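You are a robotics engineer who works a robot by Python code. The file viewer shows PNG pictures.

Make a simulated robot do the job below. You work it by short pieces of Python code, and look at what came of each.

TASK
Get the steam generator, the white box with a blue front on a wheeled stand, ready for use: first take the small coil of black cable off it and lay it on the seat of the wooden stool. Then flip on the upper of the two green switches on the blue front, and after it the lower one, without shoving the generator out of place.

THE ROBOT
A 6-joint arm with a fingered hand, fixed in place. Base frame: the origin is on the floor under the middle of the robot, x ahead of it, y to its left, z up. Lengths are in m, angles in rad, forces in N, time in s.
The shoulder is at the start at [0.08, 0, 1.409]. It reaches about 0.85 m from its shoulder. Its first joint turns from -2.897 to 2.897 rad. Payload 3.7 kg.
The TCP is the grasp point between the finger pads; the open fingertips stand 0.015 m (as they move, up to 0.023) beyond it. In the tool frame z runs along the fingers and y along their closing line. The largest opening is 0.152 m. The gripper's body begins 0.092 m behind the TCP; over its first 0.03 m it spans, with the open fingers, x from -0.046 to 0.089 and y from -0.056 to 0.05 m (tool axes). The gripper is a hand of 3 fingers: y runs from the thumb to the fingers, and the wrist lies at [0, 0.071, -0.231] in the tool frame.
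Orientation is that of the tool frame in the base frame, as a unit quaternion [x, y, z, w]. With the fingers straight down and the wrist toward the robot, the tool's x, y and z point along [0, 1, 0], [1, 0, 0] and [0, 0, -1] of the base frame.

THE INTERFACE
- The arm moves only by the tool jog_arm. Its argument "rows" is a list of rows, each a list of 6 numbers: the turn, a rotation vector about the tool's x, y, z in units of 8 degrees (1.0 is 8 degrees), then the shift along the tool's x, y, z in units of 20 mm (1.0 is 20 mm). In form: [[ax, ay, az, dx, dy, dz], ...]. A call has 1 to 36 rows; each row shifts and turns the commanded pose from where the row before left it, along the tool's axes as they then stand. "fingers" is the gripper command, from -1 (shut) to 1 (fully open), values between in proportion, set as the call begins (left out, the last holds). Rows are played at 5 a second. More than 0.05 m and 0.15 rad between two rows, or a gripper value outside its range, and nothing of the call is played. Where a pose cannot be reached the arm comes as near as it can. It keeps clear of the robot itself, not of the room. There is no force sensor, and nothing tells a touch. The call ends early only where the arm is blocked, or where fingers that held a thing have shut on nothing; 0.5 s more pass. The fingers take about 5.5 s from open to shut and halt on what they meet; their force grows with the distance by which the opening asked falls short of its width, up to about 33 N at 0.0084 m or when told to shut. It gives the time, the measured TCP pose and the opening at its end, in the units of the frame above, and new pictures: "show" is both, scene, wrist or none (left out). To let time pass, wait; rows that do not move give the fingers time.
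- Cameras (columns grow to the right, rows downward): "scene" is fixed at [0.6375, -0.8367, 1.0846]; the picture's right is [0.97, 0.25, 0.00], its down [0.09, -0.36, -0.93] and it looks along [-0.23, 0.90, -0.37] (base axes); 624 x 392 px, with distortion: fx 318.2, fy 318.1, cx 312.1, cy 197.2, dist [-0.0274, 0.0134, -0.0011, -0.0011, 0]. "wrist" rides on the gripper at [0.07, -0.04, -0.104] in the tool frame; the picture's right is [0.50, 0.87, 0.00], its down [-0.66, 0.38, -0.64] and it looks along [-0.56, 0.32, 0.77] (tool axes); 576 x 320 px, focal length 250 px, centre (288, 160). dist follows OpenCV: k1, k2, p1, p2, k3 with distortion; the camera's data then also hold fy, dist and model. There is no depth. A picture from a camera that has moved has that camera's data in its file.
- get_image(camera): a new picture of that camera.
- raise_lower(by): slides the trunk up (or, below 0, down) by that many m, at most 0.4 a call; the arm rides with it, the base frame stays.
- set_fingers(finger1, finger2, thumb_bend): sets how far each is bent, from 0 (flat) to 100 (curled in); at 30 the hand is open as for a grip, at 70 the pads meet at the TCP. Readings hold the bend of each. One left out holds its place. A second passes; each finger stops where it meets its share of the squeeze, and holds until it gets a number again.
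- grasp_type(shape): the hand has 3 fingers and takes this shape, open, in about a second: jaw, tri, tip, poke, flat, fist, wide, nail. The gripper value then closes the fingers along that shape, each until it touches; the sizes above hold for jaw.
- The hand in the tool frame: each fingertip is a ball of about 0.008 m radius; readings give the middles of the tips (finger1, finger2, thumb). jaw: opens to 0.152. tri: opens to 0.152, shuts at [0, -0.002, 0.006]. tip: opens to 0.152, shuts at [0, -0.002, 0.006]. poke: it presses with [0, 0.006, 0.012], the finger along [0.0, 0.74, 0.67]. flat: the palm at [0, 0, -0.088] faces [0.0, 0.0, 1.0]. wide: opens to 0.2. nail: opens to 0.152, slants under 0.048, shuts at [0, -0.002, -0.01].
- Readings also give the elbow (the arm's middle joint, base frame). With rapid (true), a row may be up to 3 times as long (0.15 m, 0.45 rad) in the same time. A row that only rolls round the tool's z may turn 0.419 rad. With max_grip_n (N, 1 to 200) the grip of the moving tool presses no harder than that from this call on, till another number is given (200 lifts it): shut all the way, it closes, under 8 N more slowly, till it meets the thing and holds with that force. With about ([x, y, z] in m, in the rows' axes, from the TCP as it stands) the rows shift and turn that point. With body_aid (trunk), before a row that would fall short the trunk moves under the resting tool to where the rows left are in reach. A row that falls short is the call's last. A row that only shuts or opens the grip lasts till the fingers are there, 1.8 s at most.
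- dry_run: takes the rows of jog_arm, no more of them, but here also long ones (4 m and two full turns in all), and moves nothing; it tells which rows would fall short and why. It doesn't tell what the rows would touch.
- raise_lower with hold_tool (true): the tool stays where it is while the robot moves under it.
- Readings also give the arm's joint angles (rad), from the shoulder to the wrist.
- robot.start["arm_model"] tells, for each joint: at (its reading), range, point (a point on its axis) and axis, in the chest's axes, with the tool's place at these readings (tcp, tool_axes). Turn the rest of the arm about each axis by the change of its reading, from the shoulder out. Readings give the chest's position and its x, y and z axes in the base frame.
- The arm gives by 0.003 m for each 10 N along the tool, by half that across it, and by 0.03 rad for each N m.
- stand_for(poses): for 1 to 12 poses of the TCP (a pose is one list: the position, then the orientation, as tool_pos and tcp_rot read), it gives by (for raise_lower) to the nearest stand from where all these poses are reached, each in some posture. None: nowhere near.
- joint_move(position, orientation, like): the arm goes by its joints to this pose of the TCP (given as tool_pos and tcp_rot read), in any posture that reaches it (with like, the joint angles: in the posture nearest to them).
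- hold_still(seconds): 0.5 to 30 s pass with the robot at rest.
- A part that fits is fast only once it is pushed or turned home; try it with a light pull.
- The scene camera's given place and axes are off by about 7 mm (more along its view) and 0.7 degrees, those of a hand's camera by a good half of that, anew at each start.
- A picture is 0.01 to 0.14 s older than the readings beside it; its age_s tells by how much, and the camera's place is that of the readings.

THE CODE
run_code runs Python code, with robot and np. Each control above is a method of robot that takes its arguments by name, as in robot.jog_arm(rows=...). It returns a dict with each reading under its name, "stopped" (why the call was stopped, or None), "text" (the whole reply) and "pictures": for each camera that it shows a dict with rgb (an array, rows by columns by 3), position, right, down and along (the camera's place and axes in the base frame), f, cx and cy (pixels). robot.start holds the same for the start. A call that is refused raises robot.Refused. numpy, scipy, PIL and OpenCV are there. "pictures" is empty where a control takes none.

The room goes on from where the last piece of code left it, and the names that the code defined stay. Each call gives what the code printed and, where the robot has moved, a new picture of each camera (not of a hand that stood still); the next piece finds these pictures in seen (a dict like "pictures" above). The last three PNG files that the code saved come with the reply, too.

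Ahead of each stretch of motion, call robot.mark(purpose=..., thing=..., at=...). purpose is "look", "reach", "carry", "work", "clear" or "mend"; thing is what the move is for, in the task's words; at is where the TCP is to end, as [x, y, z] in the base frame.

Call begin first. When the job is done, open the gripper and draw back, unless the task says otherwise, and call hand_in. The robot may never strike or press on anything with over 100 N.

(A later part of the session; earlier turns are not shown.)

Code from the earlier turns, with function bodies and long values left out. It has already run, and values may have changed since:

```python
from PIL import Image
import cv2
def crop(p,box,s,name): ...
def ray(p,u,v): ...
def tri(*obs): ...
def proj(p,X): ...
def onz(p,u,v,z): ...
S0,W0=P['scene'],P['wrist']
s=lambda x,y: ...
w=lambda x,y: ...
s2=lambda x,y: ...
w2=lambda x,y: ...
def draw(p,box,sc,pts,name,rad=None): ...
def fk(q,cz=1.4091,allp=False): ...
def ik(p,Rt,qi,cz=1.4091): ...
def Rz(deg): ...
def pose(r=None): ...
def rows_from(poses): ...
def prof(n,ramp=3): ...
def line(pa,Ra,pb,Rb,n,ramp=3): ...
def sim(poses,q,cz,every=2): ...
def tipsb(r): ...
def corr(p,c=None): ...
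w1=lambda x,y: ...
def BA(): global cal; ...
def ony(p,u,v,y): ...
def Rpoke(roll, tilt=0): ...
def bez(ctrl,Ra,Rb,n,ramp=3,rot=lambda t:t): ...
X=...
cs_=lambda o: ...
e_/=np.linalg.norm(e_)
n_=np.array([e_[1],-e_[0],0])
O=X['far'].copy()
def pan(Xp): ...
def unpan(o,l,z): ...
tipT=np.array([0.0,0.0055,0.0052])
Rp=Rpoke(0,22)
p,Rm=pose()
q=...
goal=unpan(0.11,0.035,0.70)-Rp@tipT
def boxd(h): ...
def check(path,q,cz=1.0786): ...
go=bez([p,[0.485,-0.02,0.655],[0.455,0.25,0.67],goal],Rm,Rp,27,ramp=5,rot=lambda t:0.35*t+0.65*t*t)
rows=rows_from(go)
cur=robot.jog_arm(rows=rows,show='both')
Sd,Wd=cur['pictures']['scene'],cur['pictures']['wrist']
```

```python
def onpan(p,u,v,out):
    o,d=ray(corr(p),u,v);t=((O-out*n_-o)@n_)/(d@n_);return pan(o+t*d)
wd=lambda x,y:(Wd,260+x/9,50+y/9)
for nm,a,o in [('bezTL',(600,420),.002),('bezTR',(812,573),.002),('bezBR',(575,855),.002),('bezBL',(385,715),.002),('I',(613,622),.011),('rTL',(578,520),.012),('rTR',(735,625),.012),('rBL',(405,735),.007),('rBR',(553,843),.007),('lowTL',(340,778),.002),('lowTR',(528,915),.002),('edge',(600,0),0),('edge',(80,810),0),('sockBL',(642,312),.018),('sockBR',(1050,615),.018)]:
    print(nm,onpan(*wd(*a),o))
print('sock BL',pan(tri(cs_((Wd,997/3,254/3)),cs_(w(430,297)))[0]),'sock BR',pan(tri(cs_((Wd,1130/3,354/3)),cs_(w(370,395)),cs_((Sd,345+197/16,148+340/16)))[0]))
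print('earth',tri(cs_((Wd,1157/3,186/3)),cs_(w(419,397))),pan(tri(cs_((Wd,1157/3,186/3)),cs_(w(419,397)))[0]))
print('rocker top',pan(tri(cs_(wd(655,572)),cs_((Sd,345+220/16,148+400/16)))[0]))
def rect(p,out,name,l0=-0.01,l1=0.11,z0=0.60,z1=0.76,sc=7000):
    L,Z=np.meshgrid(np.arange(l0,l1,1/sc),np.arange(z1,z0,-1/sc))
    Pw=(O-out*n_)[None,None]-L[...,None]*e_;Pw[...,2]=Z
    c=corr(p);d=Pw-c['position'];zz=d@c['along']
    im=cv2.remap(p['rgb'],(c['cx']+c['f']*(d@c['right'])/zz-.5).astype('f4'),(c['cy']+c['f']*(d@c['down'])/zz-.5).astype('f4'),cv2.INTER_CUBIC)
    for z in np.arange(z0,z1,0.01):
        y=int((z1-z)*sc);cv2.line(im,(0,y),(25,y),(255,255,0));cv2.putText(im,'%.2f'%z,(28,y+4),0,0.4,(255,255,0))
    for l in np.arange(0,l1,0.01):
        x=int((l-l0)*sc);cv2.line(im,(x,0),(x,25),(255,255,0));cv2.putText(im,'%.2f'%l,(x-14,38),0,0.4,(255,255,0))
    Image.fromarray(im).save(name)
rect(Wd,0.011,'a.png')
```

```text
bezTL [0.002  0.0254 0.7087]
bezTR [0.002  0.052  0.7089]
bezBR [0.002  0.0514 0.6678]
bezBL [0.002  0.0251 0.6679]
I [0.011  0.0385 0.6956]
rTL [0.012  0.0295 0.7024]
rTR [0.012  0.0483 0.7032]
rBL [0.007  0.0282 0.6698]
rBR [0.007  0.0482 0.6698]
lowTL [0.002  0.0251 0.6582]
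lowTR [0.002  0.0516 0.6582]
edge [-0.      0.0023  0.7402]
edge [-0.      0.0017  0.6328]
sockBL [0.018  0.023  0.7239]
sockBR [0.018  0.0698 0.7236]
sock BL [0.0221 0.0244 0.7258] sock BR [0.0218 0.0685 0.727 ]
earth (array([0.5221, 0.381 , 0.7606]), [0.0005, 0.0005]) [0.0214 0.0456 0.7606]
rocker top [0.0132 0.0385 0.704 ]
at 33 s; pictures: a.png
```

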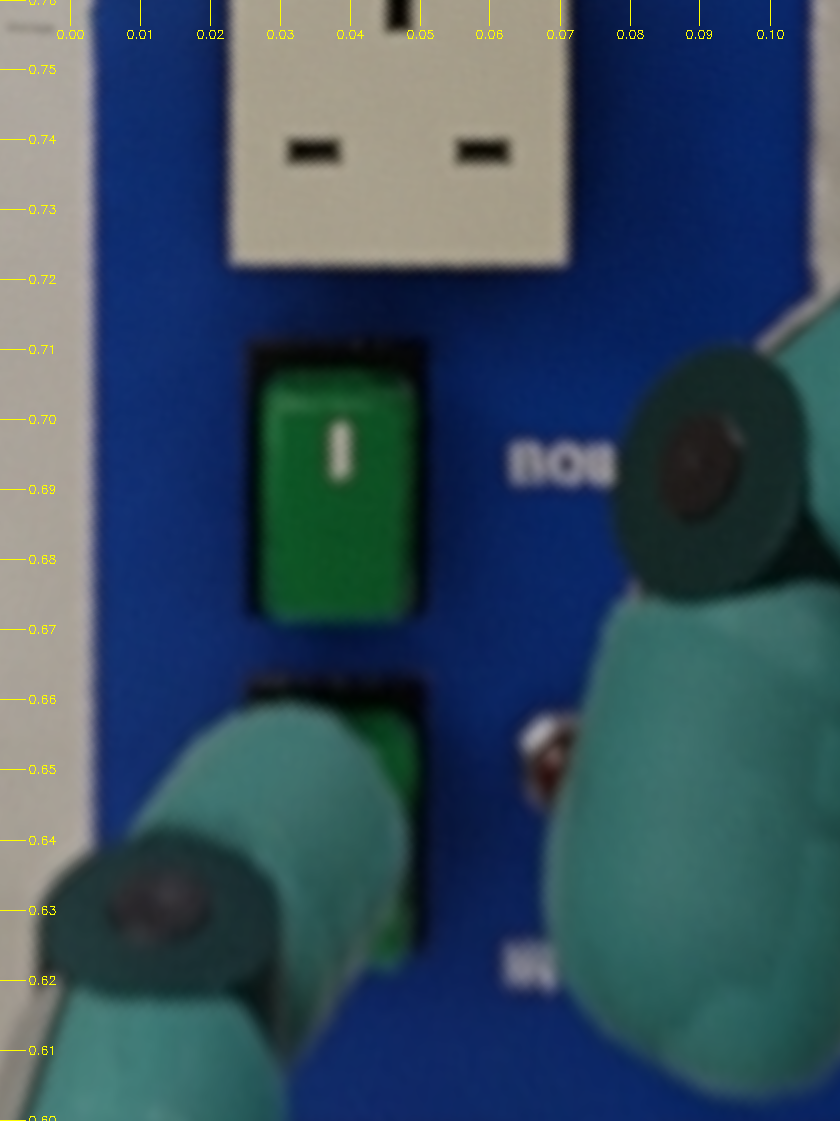

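```python
tipT=np.array(cur['fingertips'][2])
tgt=unpan(0.030,0.038,0.699)-Rp@tipT
robot.mark(purpose="reach",thing="upper green switch",at=[float(x) for x in tgt])
p,Rm=pose()
cur=robot.jog_arm(rows=rows_from(line(p,Rm,tgt,Rp,8,3)),show='both');print(cur['text']);re_=cur
Se,We=cur['pictures']['scene'],cur['pictures']['wrist']
print(pan(tipsb(cur)[2]))
draw(corr(We),(200,40,440,240),5,[tipsb(cur)[2]],'a.png',0.008)
rect(We,0.012,'b.png')
draw(corr(Se),(320,140,380,220),12,tipsb(cur),'c.png',0.008)
```

```text
t: 35.0
tool_pos: [0.5061, 0.3849, 0.6993]
tcp_rot: [0.685, 0.181, 0.682, -0.181]
finger_gap: 0.0
shape: poke
bend: [78.0, 78.0, 90.0]
fingertips: [[0.0172, 0.01, -0.0348], [-0.0168, 0.0097, -0.0344], [-0.0005, 0.0, 0.0064]]
joint angles: [-0.675, 0.117, 0.0, 1.424, 1.616, -0.541, -0.052]
elbow: [0.1376, 0.0444, 0.7429]
joints allow a turn about the tool's z of: [0.873, -4.712]
trunk travel left (down, up): [-0.439, 0.401]
chest position: [-0.0004, 0.0002, 1.0786]
chest axes: [[1.0, 0.0, 0.0], [0.0, 1.0, -0.0001], [0.0, 0.0001, 1.0]]
[0.0307 0.0372 0.6988]
at 35 s; pictures: scene, wrist, a.png, b.png, c.png
```

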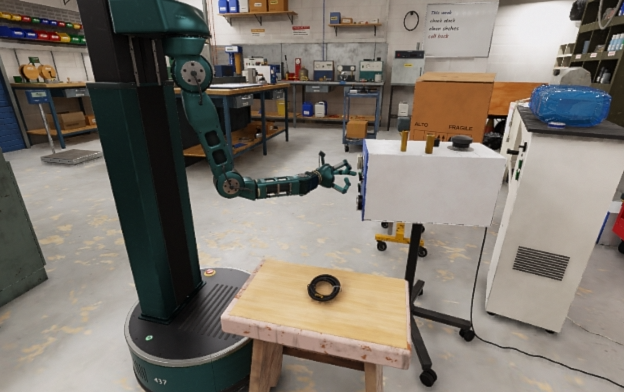

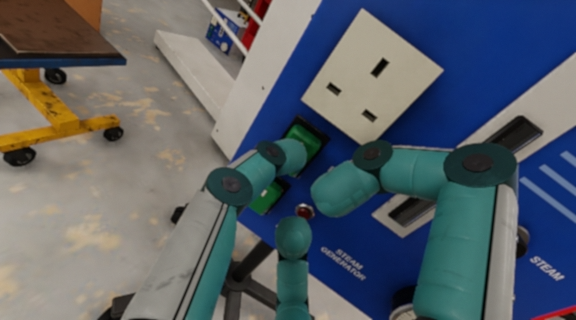

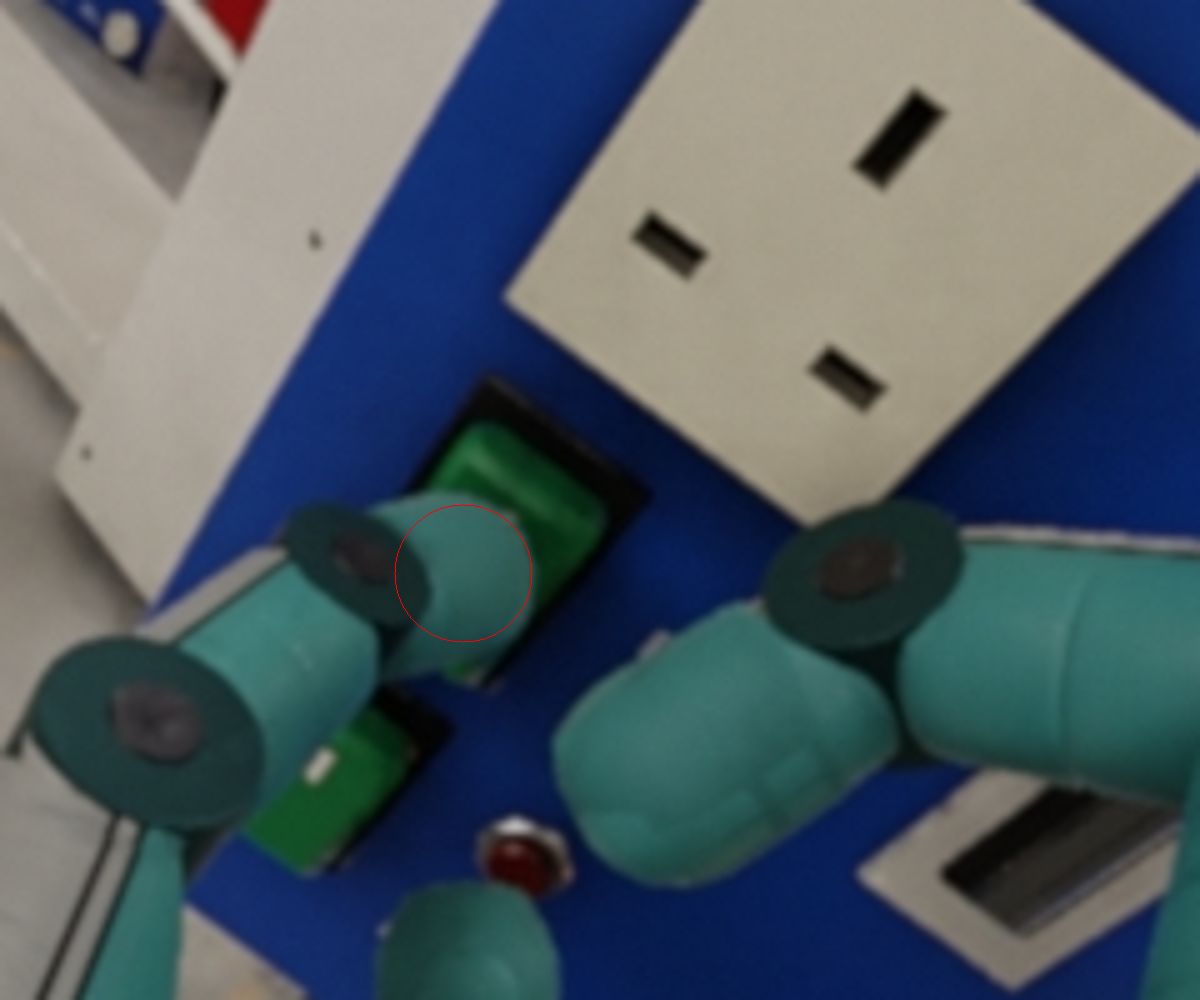

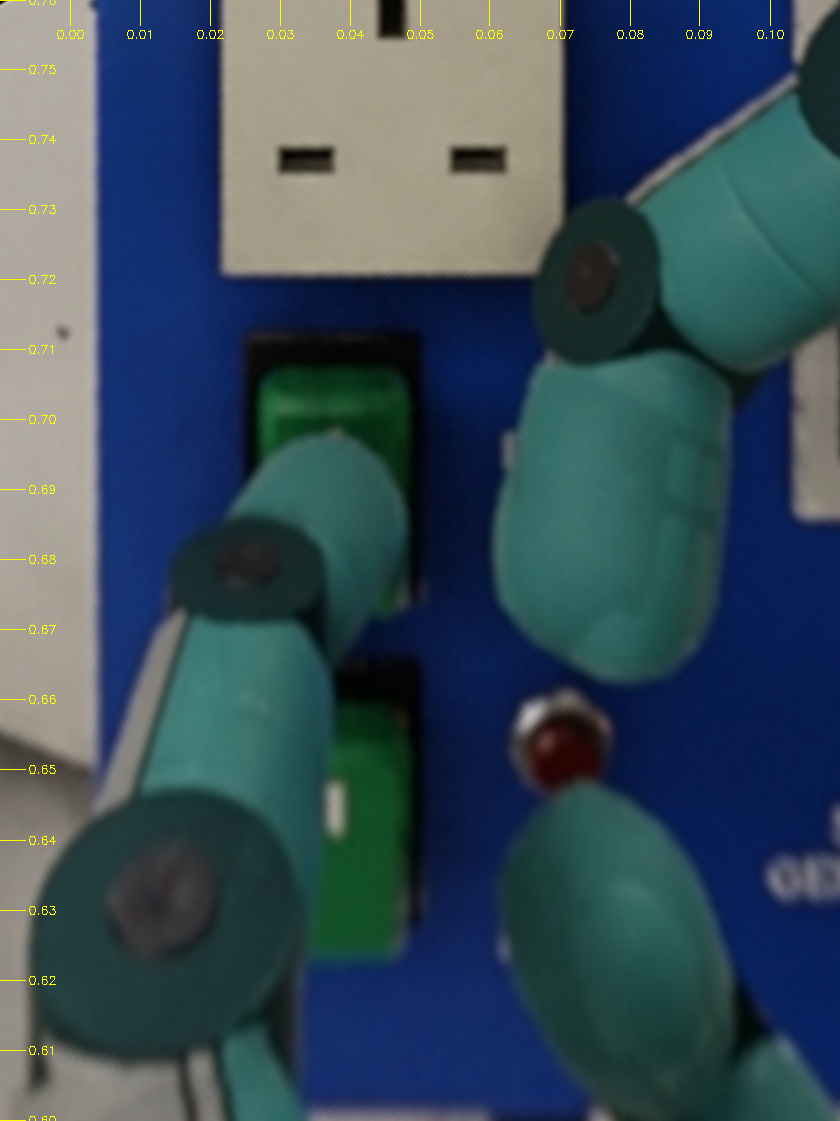

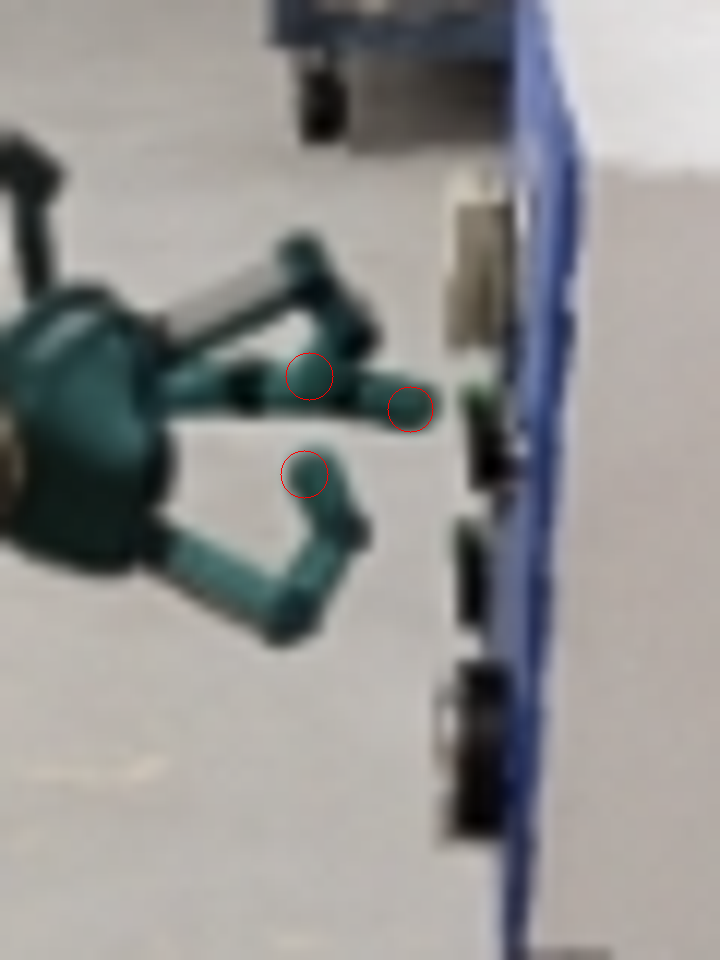

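```python
def tipmove(wps,**kw):
    global cur
    p,Rm=pose()
    path=[(p,Rm)]+[(unpan(*a)-Rm@tipT,Rm) for a in wps]
    cur=robot.jog_arm(rows=rows_from(path),show='both',**kw);print(cur['text'])
    print('tip',pan(tipsb(cur)[2]))
    S,W=cur['pictures']['scene'],cur['pictures']['wrist']
    draw(corr(W),(200,40,440,240),5,[tipsb(cur)[2]],'a.png',0.008)
    rect(W,0.012,'b.png')
    draw(corr(S),(320,140,380,220),12,tipsb(cur),'c.png',0.008)
    return S,W
robot.mark(purpose="work",thing="upper green switch",at=[float(x) for x in unpan(0.0165,0.0375,0.699)-Rp@tipT])
Sf,Wf=tipmove([(o,0.0375,0.699) for o in [0.027,0.024,0.0215,0.0195,0.018,0.0165]])
```

```text
t: 36.6
tool_pos: [0.5161, 0.3863, 0.6993]
tcp_rot: [0.682, 0.186, 0.683, -0.183]
finger_gap: 0.0
shape: poke
bend: [78.0, 78.0, 90.0]
fingertips: [[0.0172, 0.01, -0.0348], [-0.0168, 0.0097, -0.0344], [0.0004, 0.0009, 0.0056]]
joint angles: [-0.653, 0.145, 0.0, 1.382, 1.634, -0.574, -0.079]
elbow: [0.147, 0.0507, 0.7435]
joints allow a turn about the tool's z of: [0.873, -4.712]
trunk travel left (down, up): [-0.439, 0.401]
chest position: [-0.0013, -0.0006, 1.0788]
chest axes: [[1.0, 0.0004, 0.0013], [-0.0004, 1.0, 0.0002], [-0.0013, -0.0002, 1.0]]
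tip [0.0211 0.0382 0.6997]
at 37 s; pictures: scene, wrist, a.png, b.png, c.png
```

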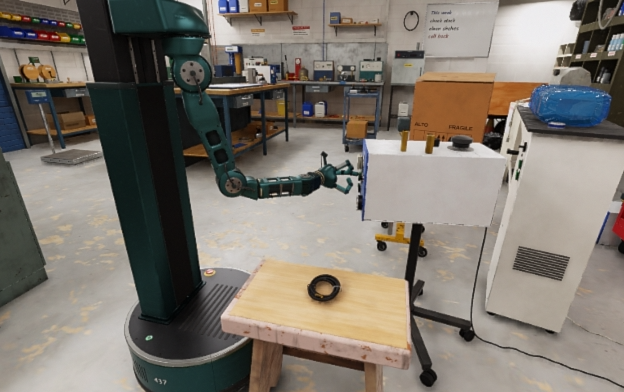

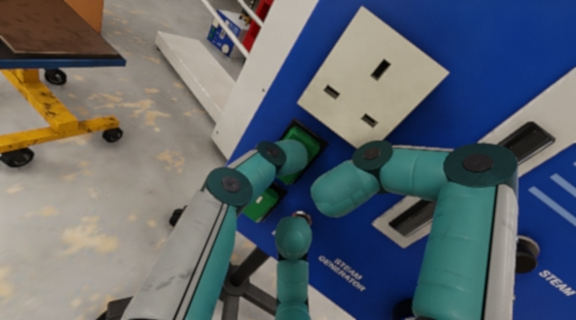

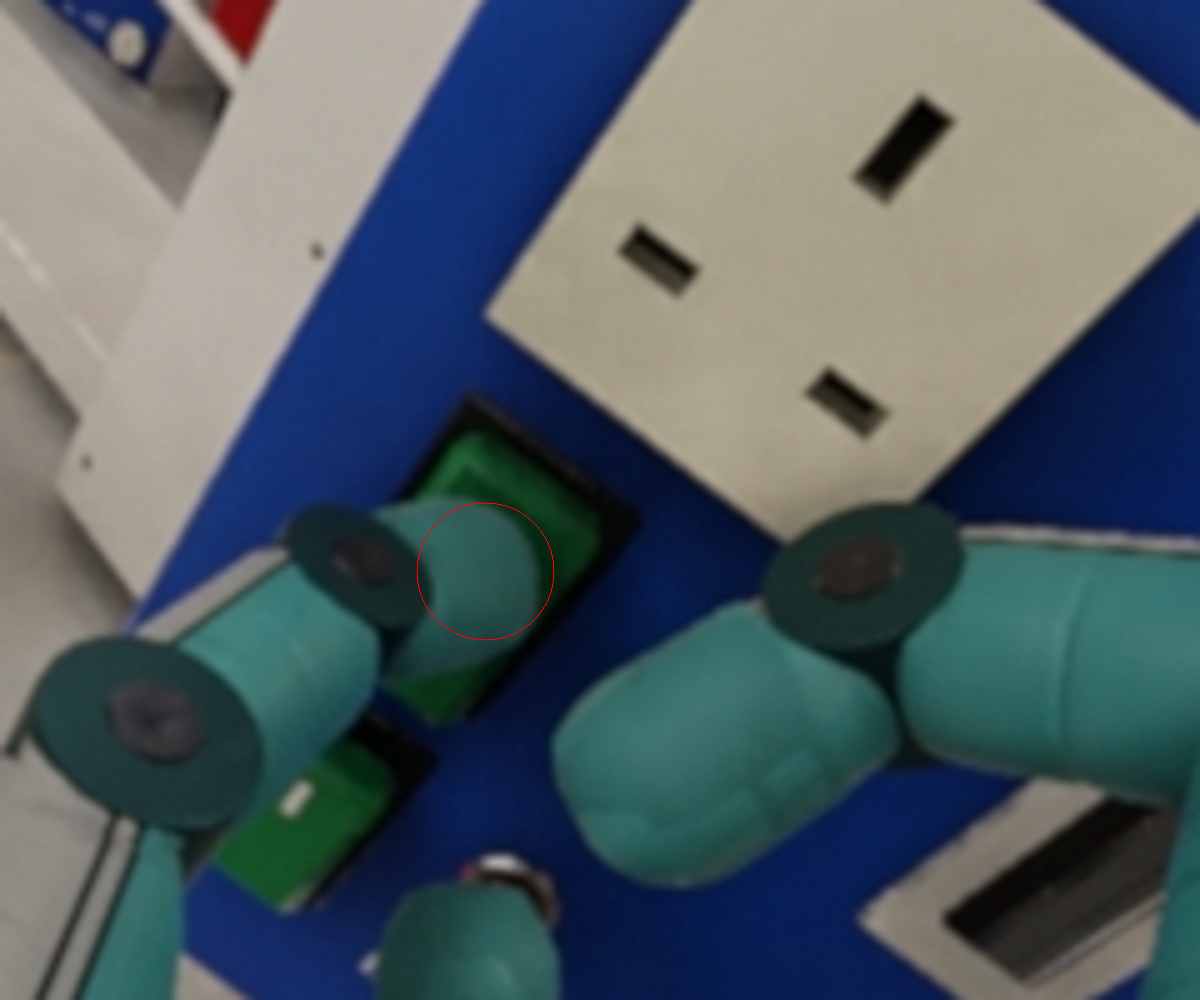

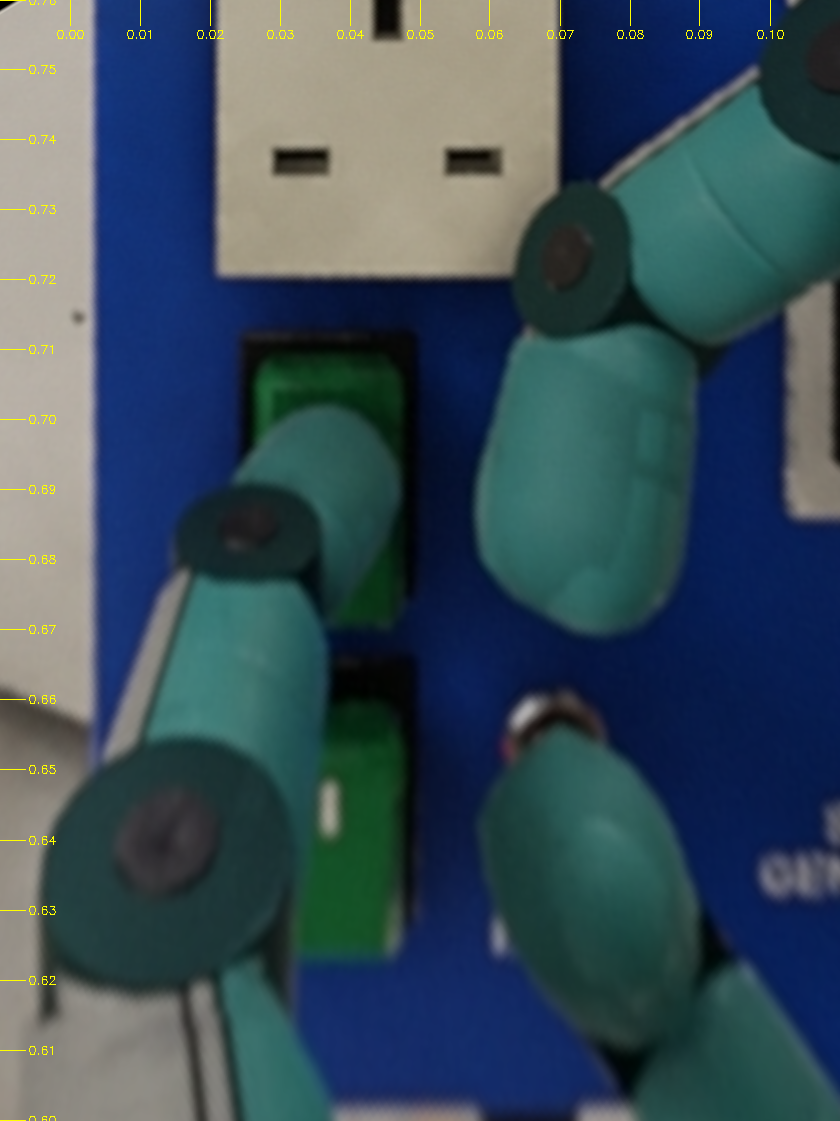

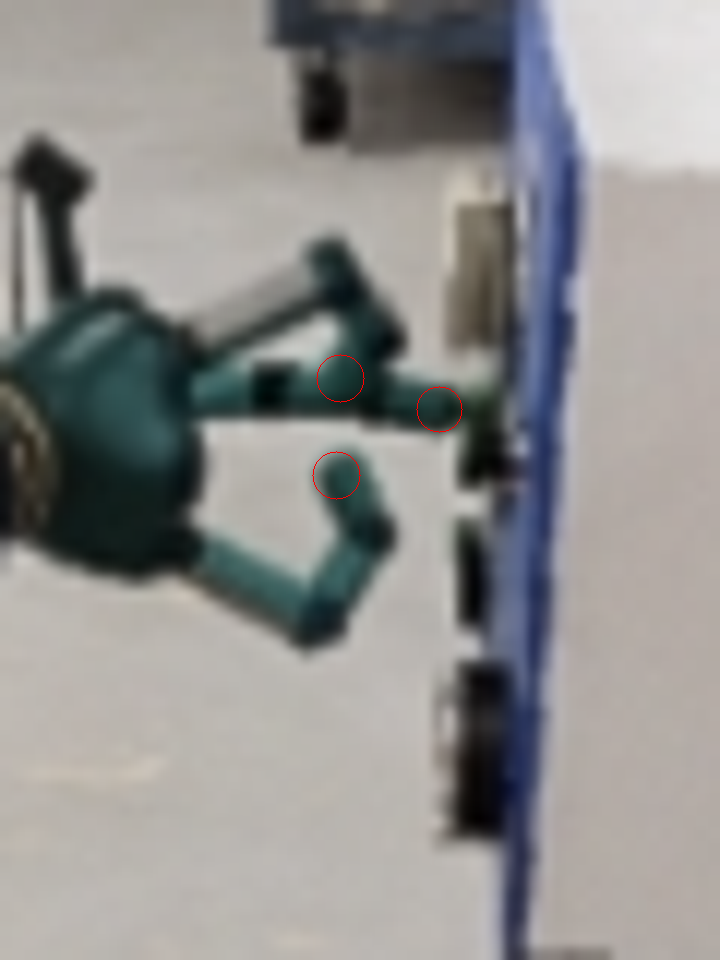

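```python
robot.mark(purpose="reach",thing="lower green switch",at=[float(x) for x in unpan(0.034,0.0375,0.6485)-Rp@tipT])
k=0.004  # the commanded pose stands this much deeper than the measured one
Sg,Wg=tipmove([(o+k,0.0372,z) for o,z in [(0.023,0.699),(0.032,0.698),(0.038,0.692),(0.041,0.680),(0.041,0.666),(0.039,0.655),(0.036,0.650),(0.034,0.6485)]])
```

```text
t: 38.4
tool_pos: [0.5044, 0.3835, 0.6507]
tcp_rot: [0.682, 0.185, 0.683, -0.183]
finger_gap: 0.0
shape: poke
bend: [78.0, 78.0, 90.0]
fingertips: [[0.0172, 0.01, -0.0348], [-0.0168, 0.0097, -0.0344], [-0.0003, 0.0005, 0.0055]]
joint angles: [-0.674, 0.152, 0.0, 1.178, 1.943, -0.595, -0.443]
elbow: [0.1474, 0.0524, 0.7457]
joints allow a turn about the tool's z of: [0.873, -4.014]
trunk travel left (down, up): [-0.439, 0.401]
chest position: [-0.0004, -0.0004, 1.078]
chest axes: [[1.0, 0.0001, -0.0001], [-0.0001, 1.0, -0.0001], [0.0001, 0.0001, 1.0]]
tip [0.0333 0.0391 0.6504]
at 38 s; pictures: scene, wrist, a.png, b.png, c.png
```

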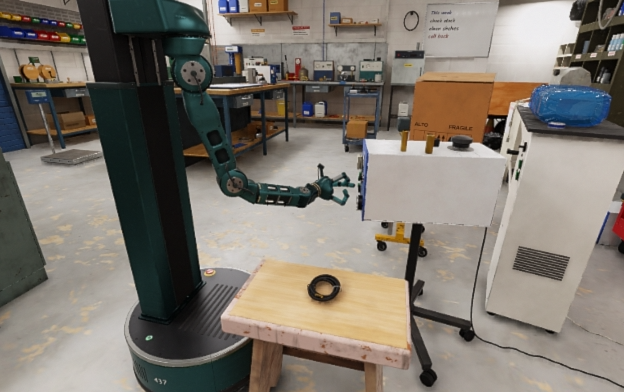

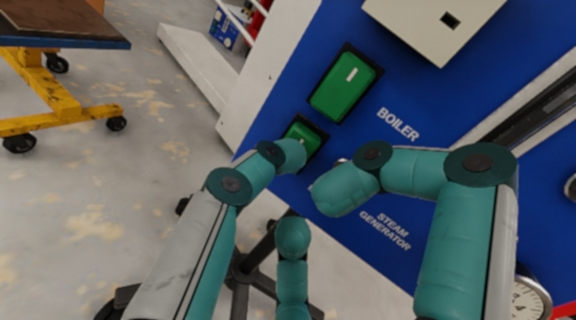

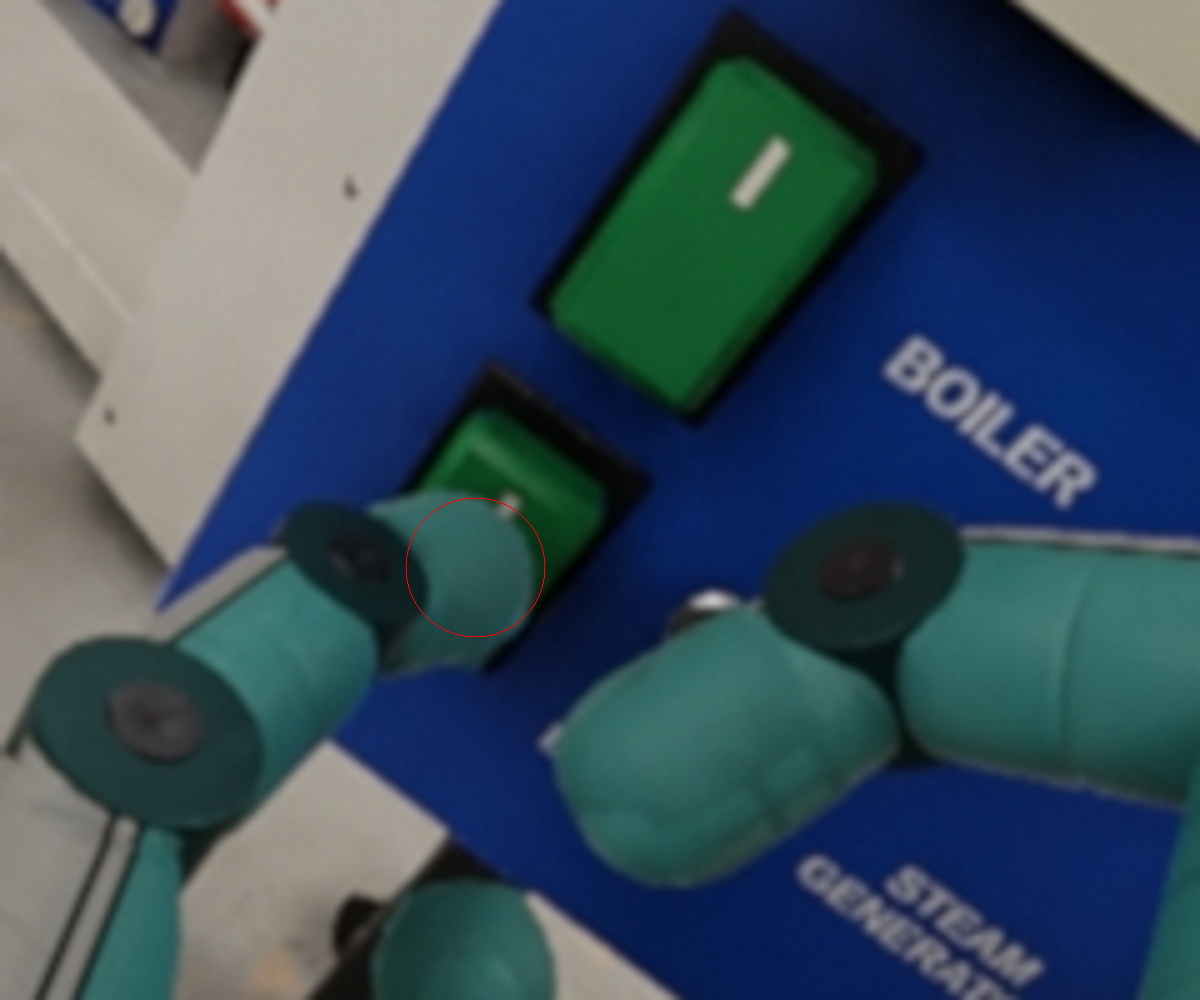

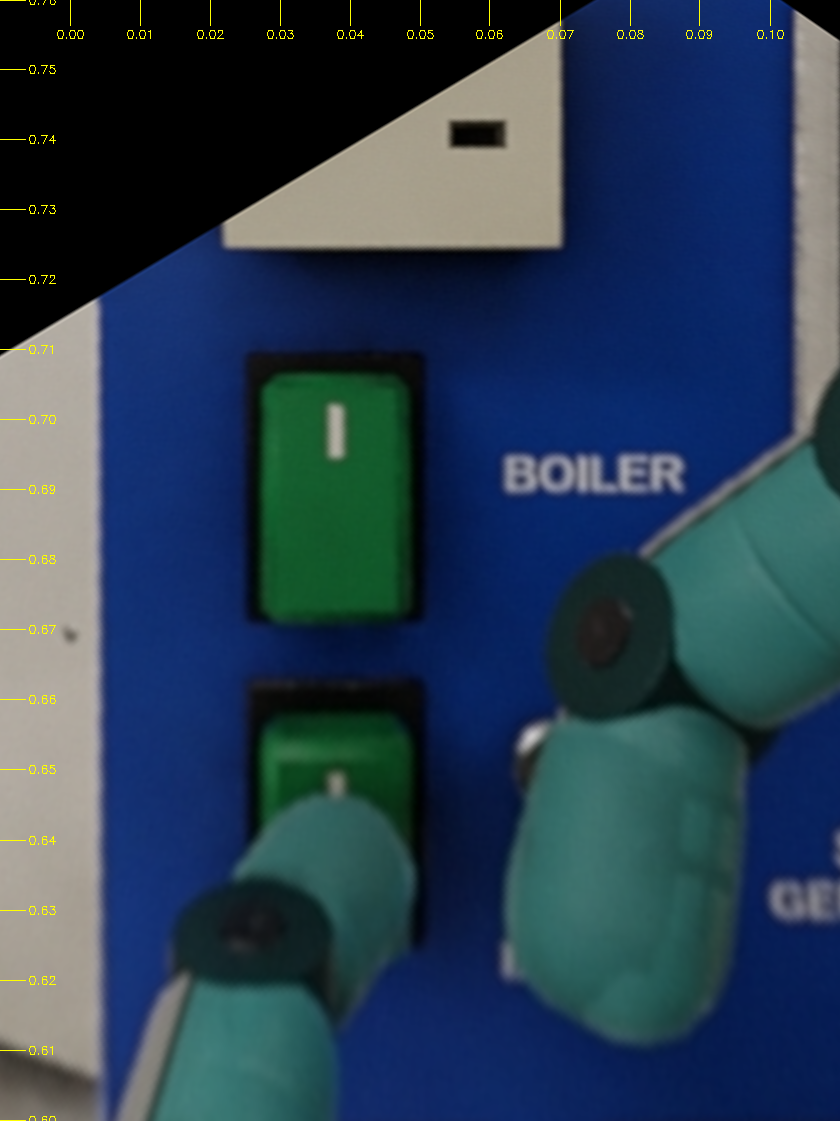

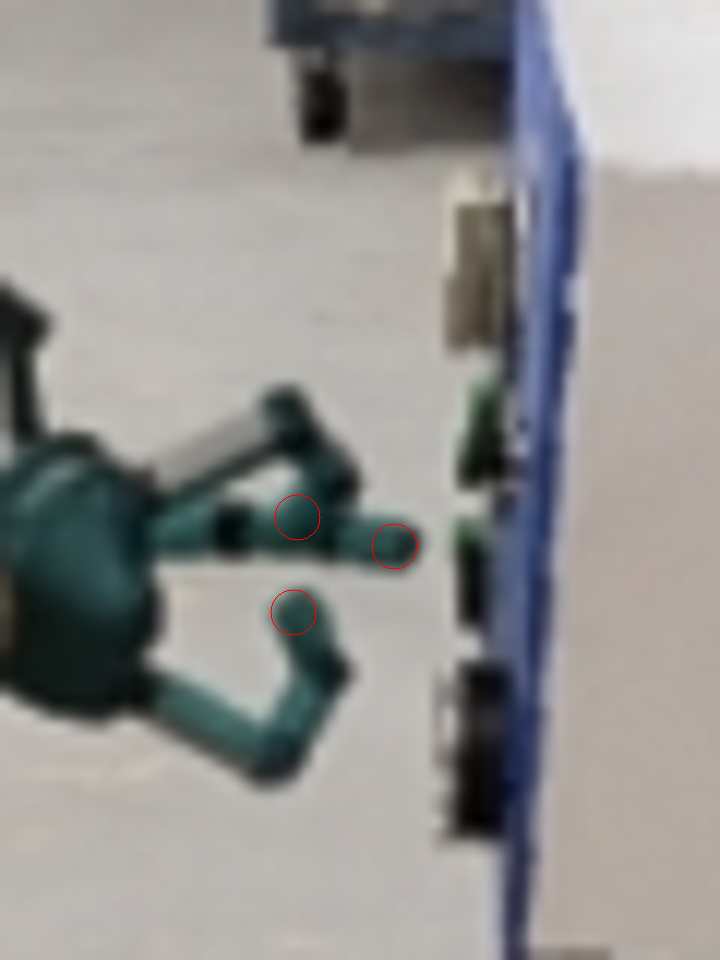

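```python
robot.mark(purpose="work",thing="lower green switch",at=[float(x) for x in unpan(0.0172,0.038,0.6495)-Rp@tipT])
Sh,Wh=tipmove([(o,0.038,0.6495) for o in [0.029,0.0255,0.0228,0.0205,0.0187,0.0172]])
```

```text
t: 39.8
tool_pos: [0.5157, 0.3866, 0.6498]
tcp_rot: [0.682, 0.185, 0.683, -0.184]
finger_gap: 0.0
shape: poke
bend: [78.0, 78.0, 90.0]
fingertips: [[0.0172, 0.01, -0.0348], [-0.0168, 0.0097, -0.0344], [0.0004, 0.0008, 0.006]]
joint angles: [-0.656, 0.194, 0.0, 1.112, 1.958, -0.621, -0.468]
elbow: [0.1576, 0.0605, 0.7509]
joints allow a turn about the tool's z of: [0.873, -3.665]
trunk travel left (down, up): [-0.439, 0.401]
chest position: [-0.0008, -0.0001, 1.0793]
chest axes: [[1.0, 0.0003, 0.0008], [-0.0003, 1.0, 0.0002], [-0.0008, -0.0002, 1.0]]
tip [0.0211 0.0376 0.6502]
at 40 s; pictures: scene, wrist, a.png, b.png, c.png
```

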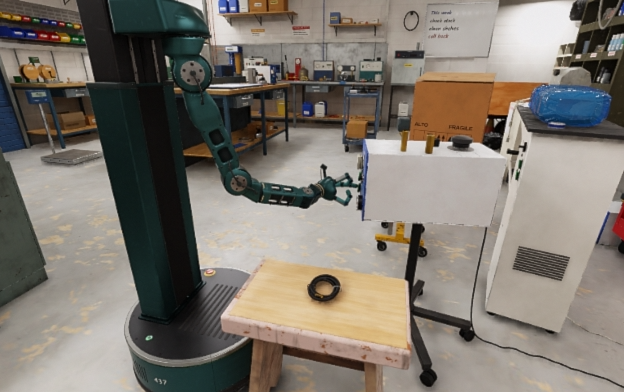

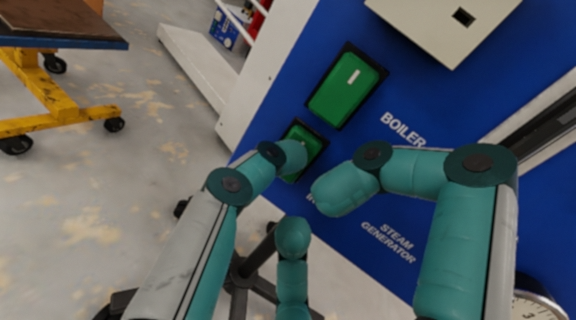

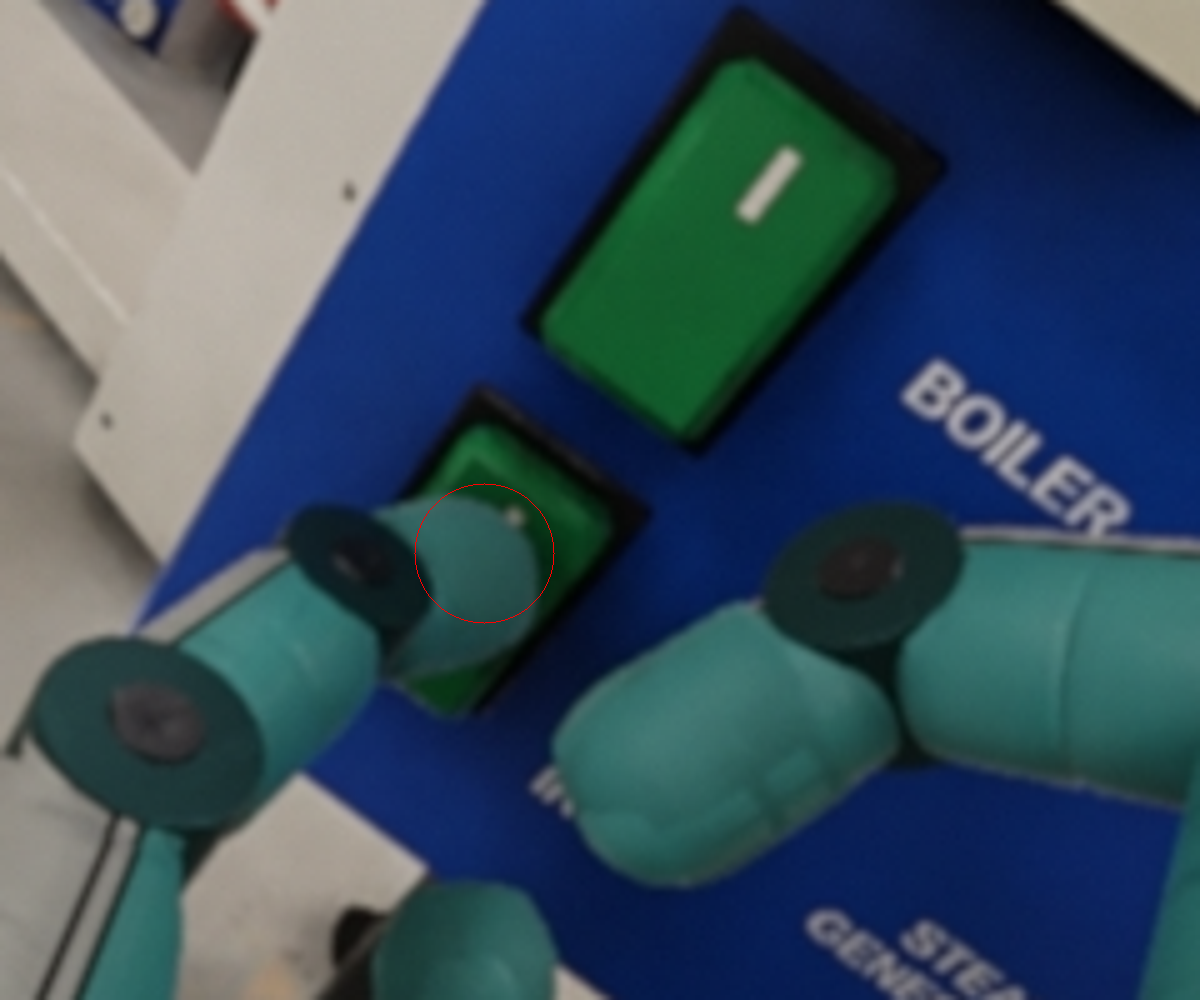

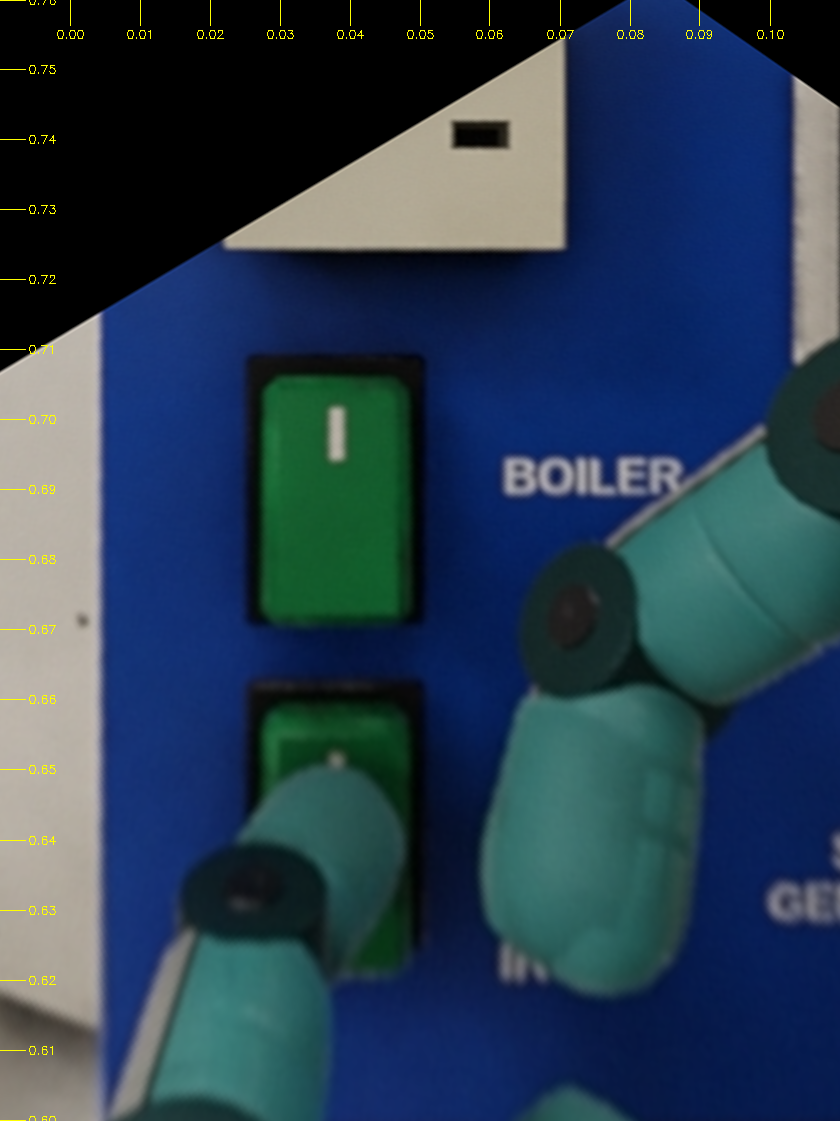

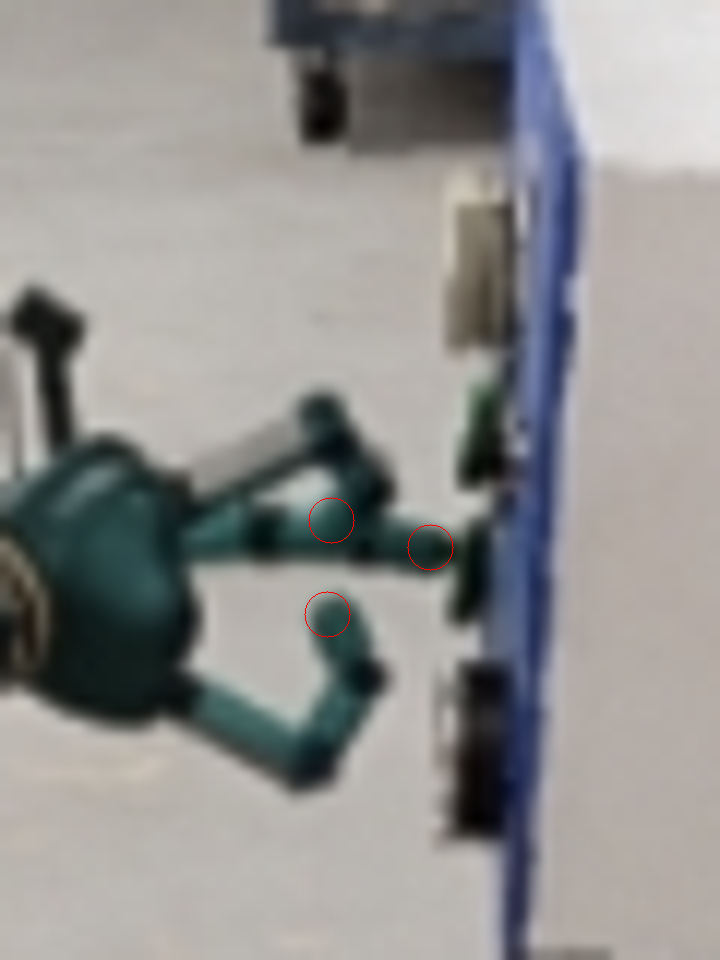

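```python
p,Rm=pose();tgt=p-0.125*n_
robot.mark(purpose="clear",thing="lower green switch",at=[float(x) for x in tgt])
rows=rows_from(line(p,Rm,tgt,Rm,9,3));assert 'every row' in robot.dry_run(rows=rows)['text']
cur=robot.jog_arm(rows=rows,show='both');print(cur['text'])
Si,Wi=cur['pictures']['scene'],cur['pictures']['wrist']
rect(Wi,0.012,'a.png')
crop(np.hstack([S0['rgb'][148:215,345:385],Si['rgb'][148:215,345:385]]),(0,0,80,67),14,'b.png')
crop(np.hstack([S0['rgb'][110:392,215:520],Si['rgb'][110:392,215:520]]),(0,0,610,282),3,'c.png')
for nm,sl in [('generator',np.s_[150:230,420:510]),('stool',np.s_[310:380,215:415])]:
    print(nm,cv2.phaseCorrelate(S0['rgb'][sl].mean(2),Si['rgb'][sl].mean(2)))
```

```text
t: 41.9
tool_pos: [0.3934, 0.3708, 0.6471]
tcp_rot: [0.683, 0.185, 0.683, -0.182]
finger_gap: 0.0
shape: poke
bend: [78.0, 78.0, 90.0]
fingertips: [[0.0172, 0.01, -0.0348], [-0.0168, 0.0097, -0.0344], [0.0004, 0.0004, 0.0055]]
joint angles: [-0.913, -0.115, 0.0, 1.478, 2.138, -0.368, -0.602]
elbow: [0.0785, -0.0031, 0.7329]
joints allow a turn about the tool's z of: [0.524, 0.0]
trunk travel left (down, up): [-0.439, 0.401]
chest position: [0.0, 0.0006, 1.0786]
chest axes: [[1.0, 0.0, 0.0], [0.0, 1.0, 0.0], [0.0, 0.0, 1.0]]
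generator ((0.0004937030252420982, -0.015030386082699465), 0.9955054676515396)
stool ((0.02346905147780376, -0.008211141243464226), 1.0004576188784247)
at 42 s; pictures: scene, wrist, a.png, b.png, c.png
```

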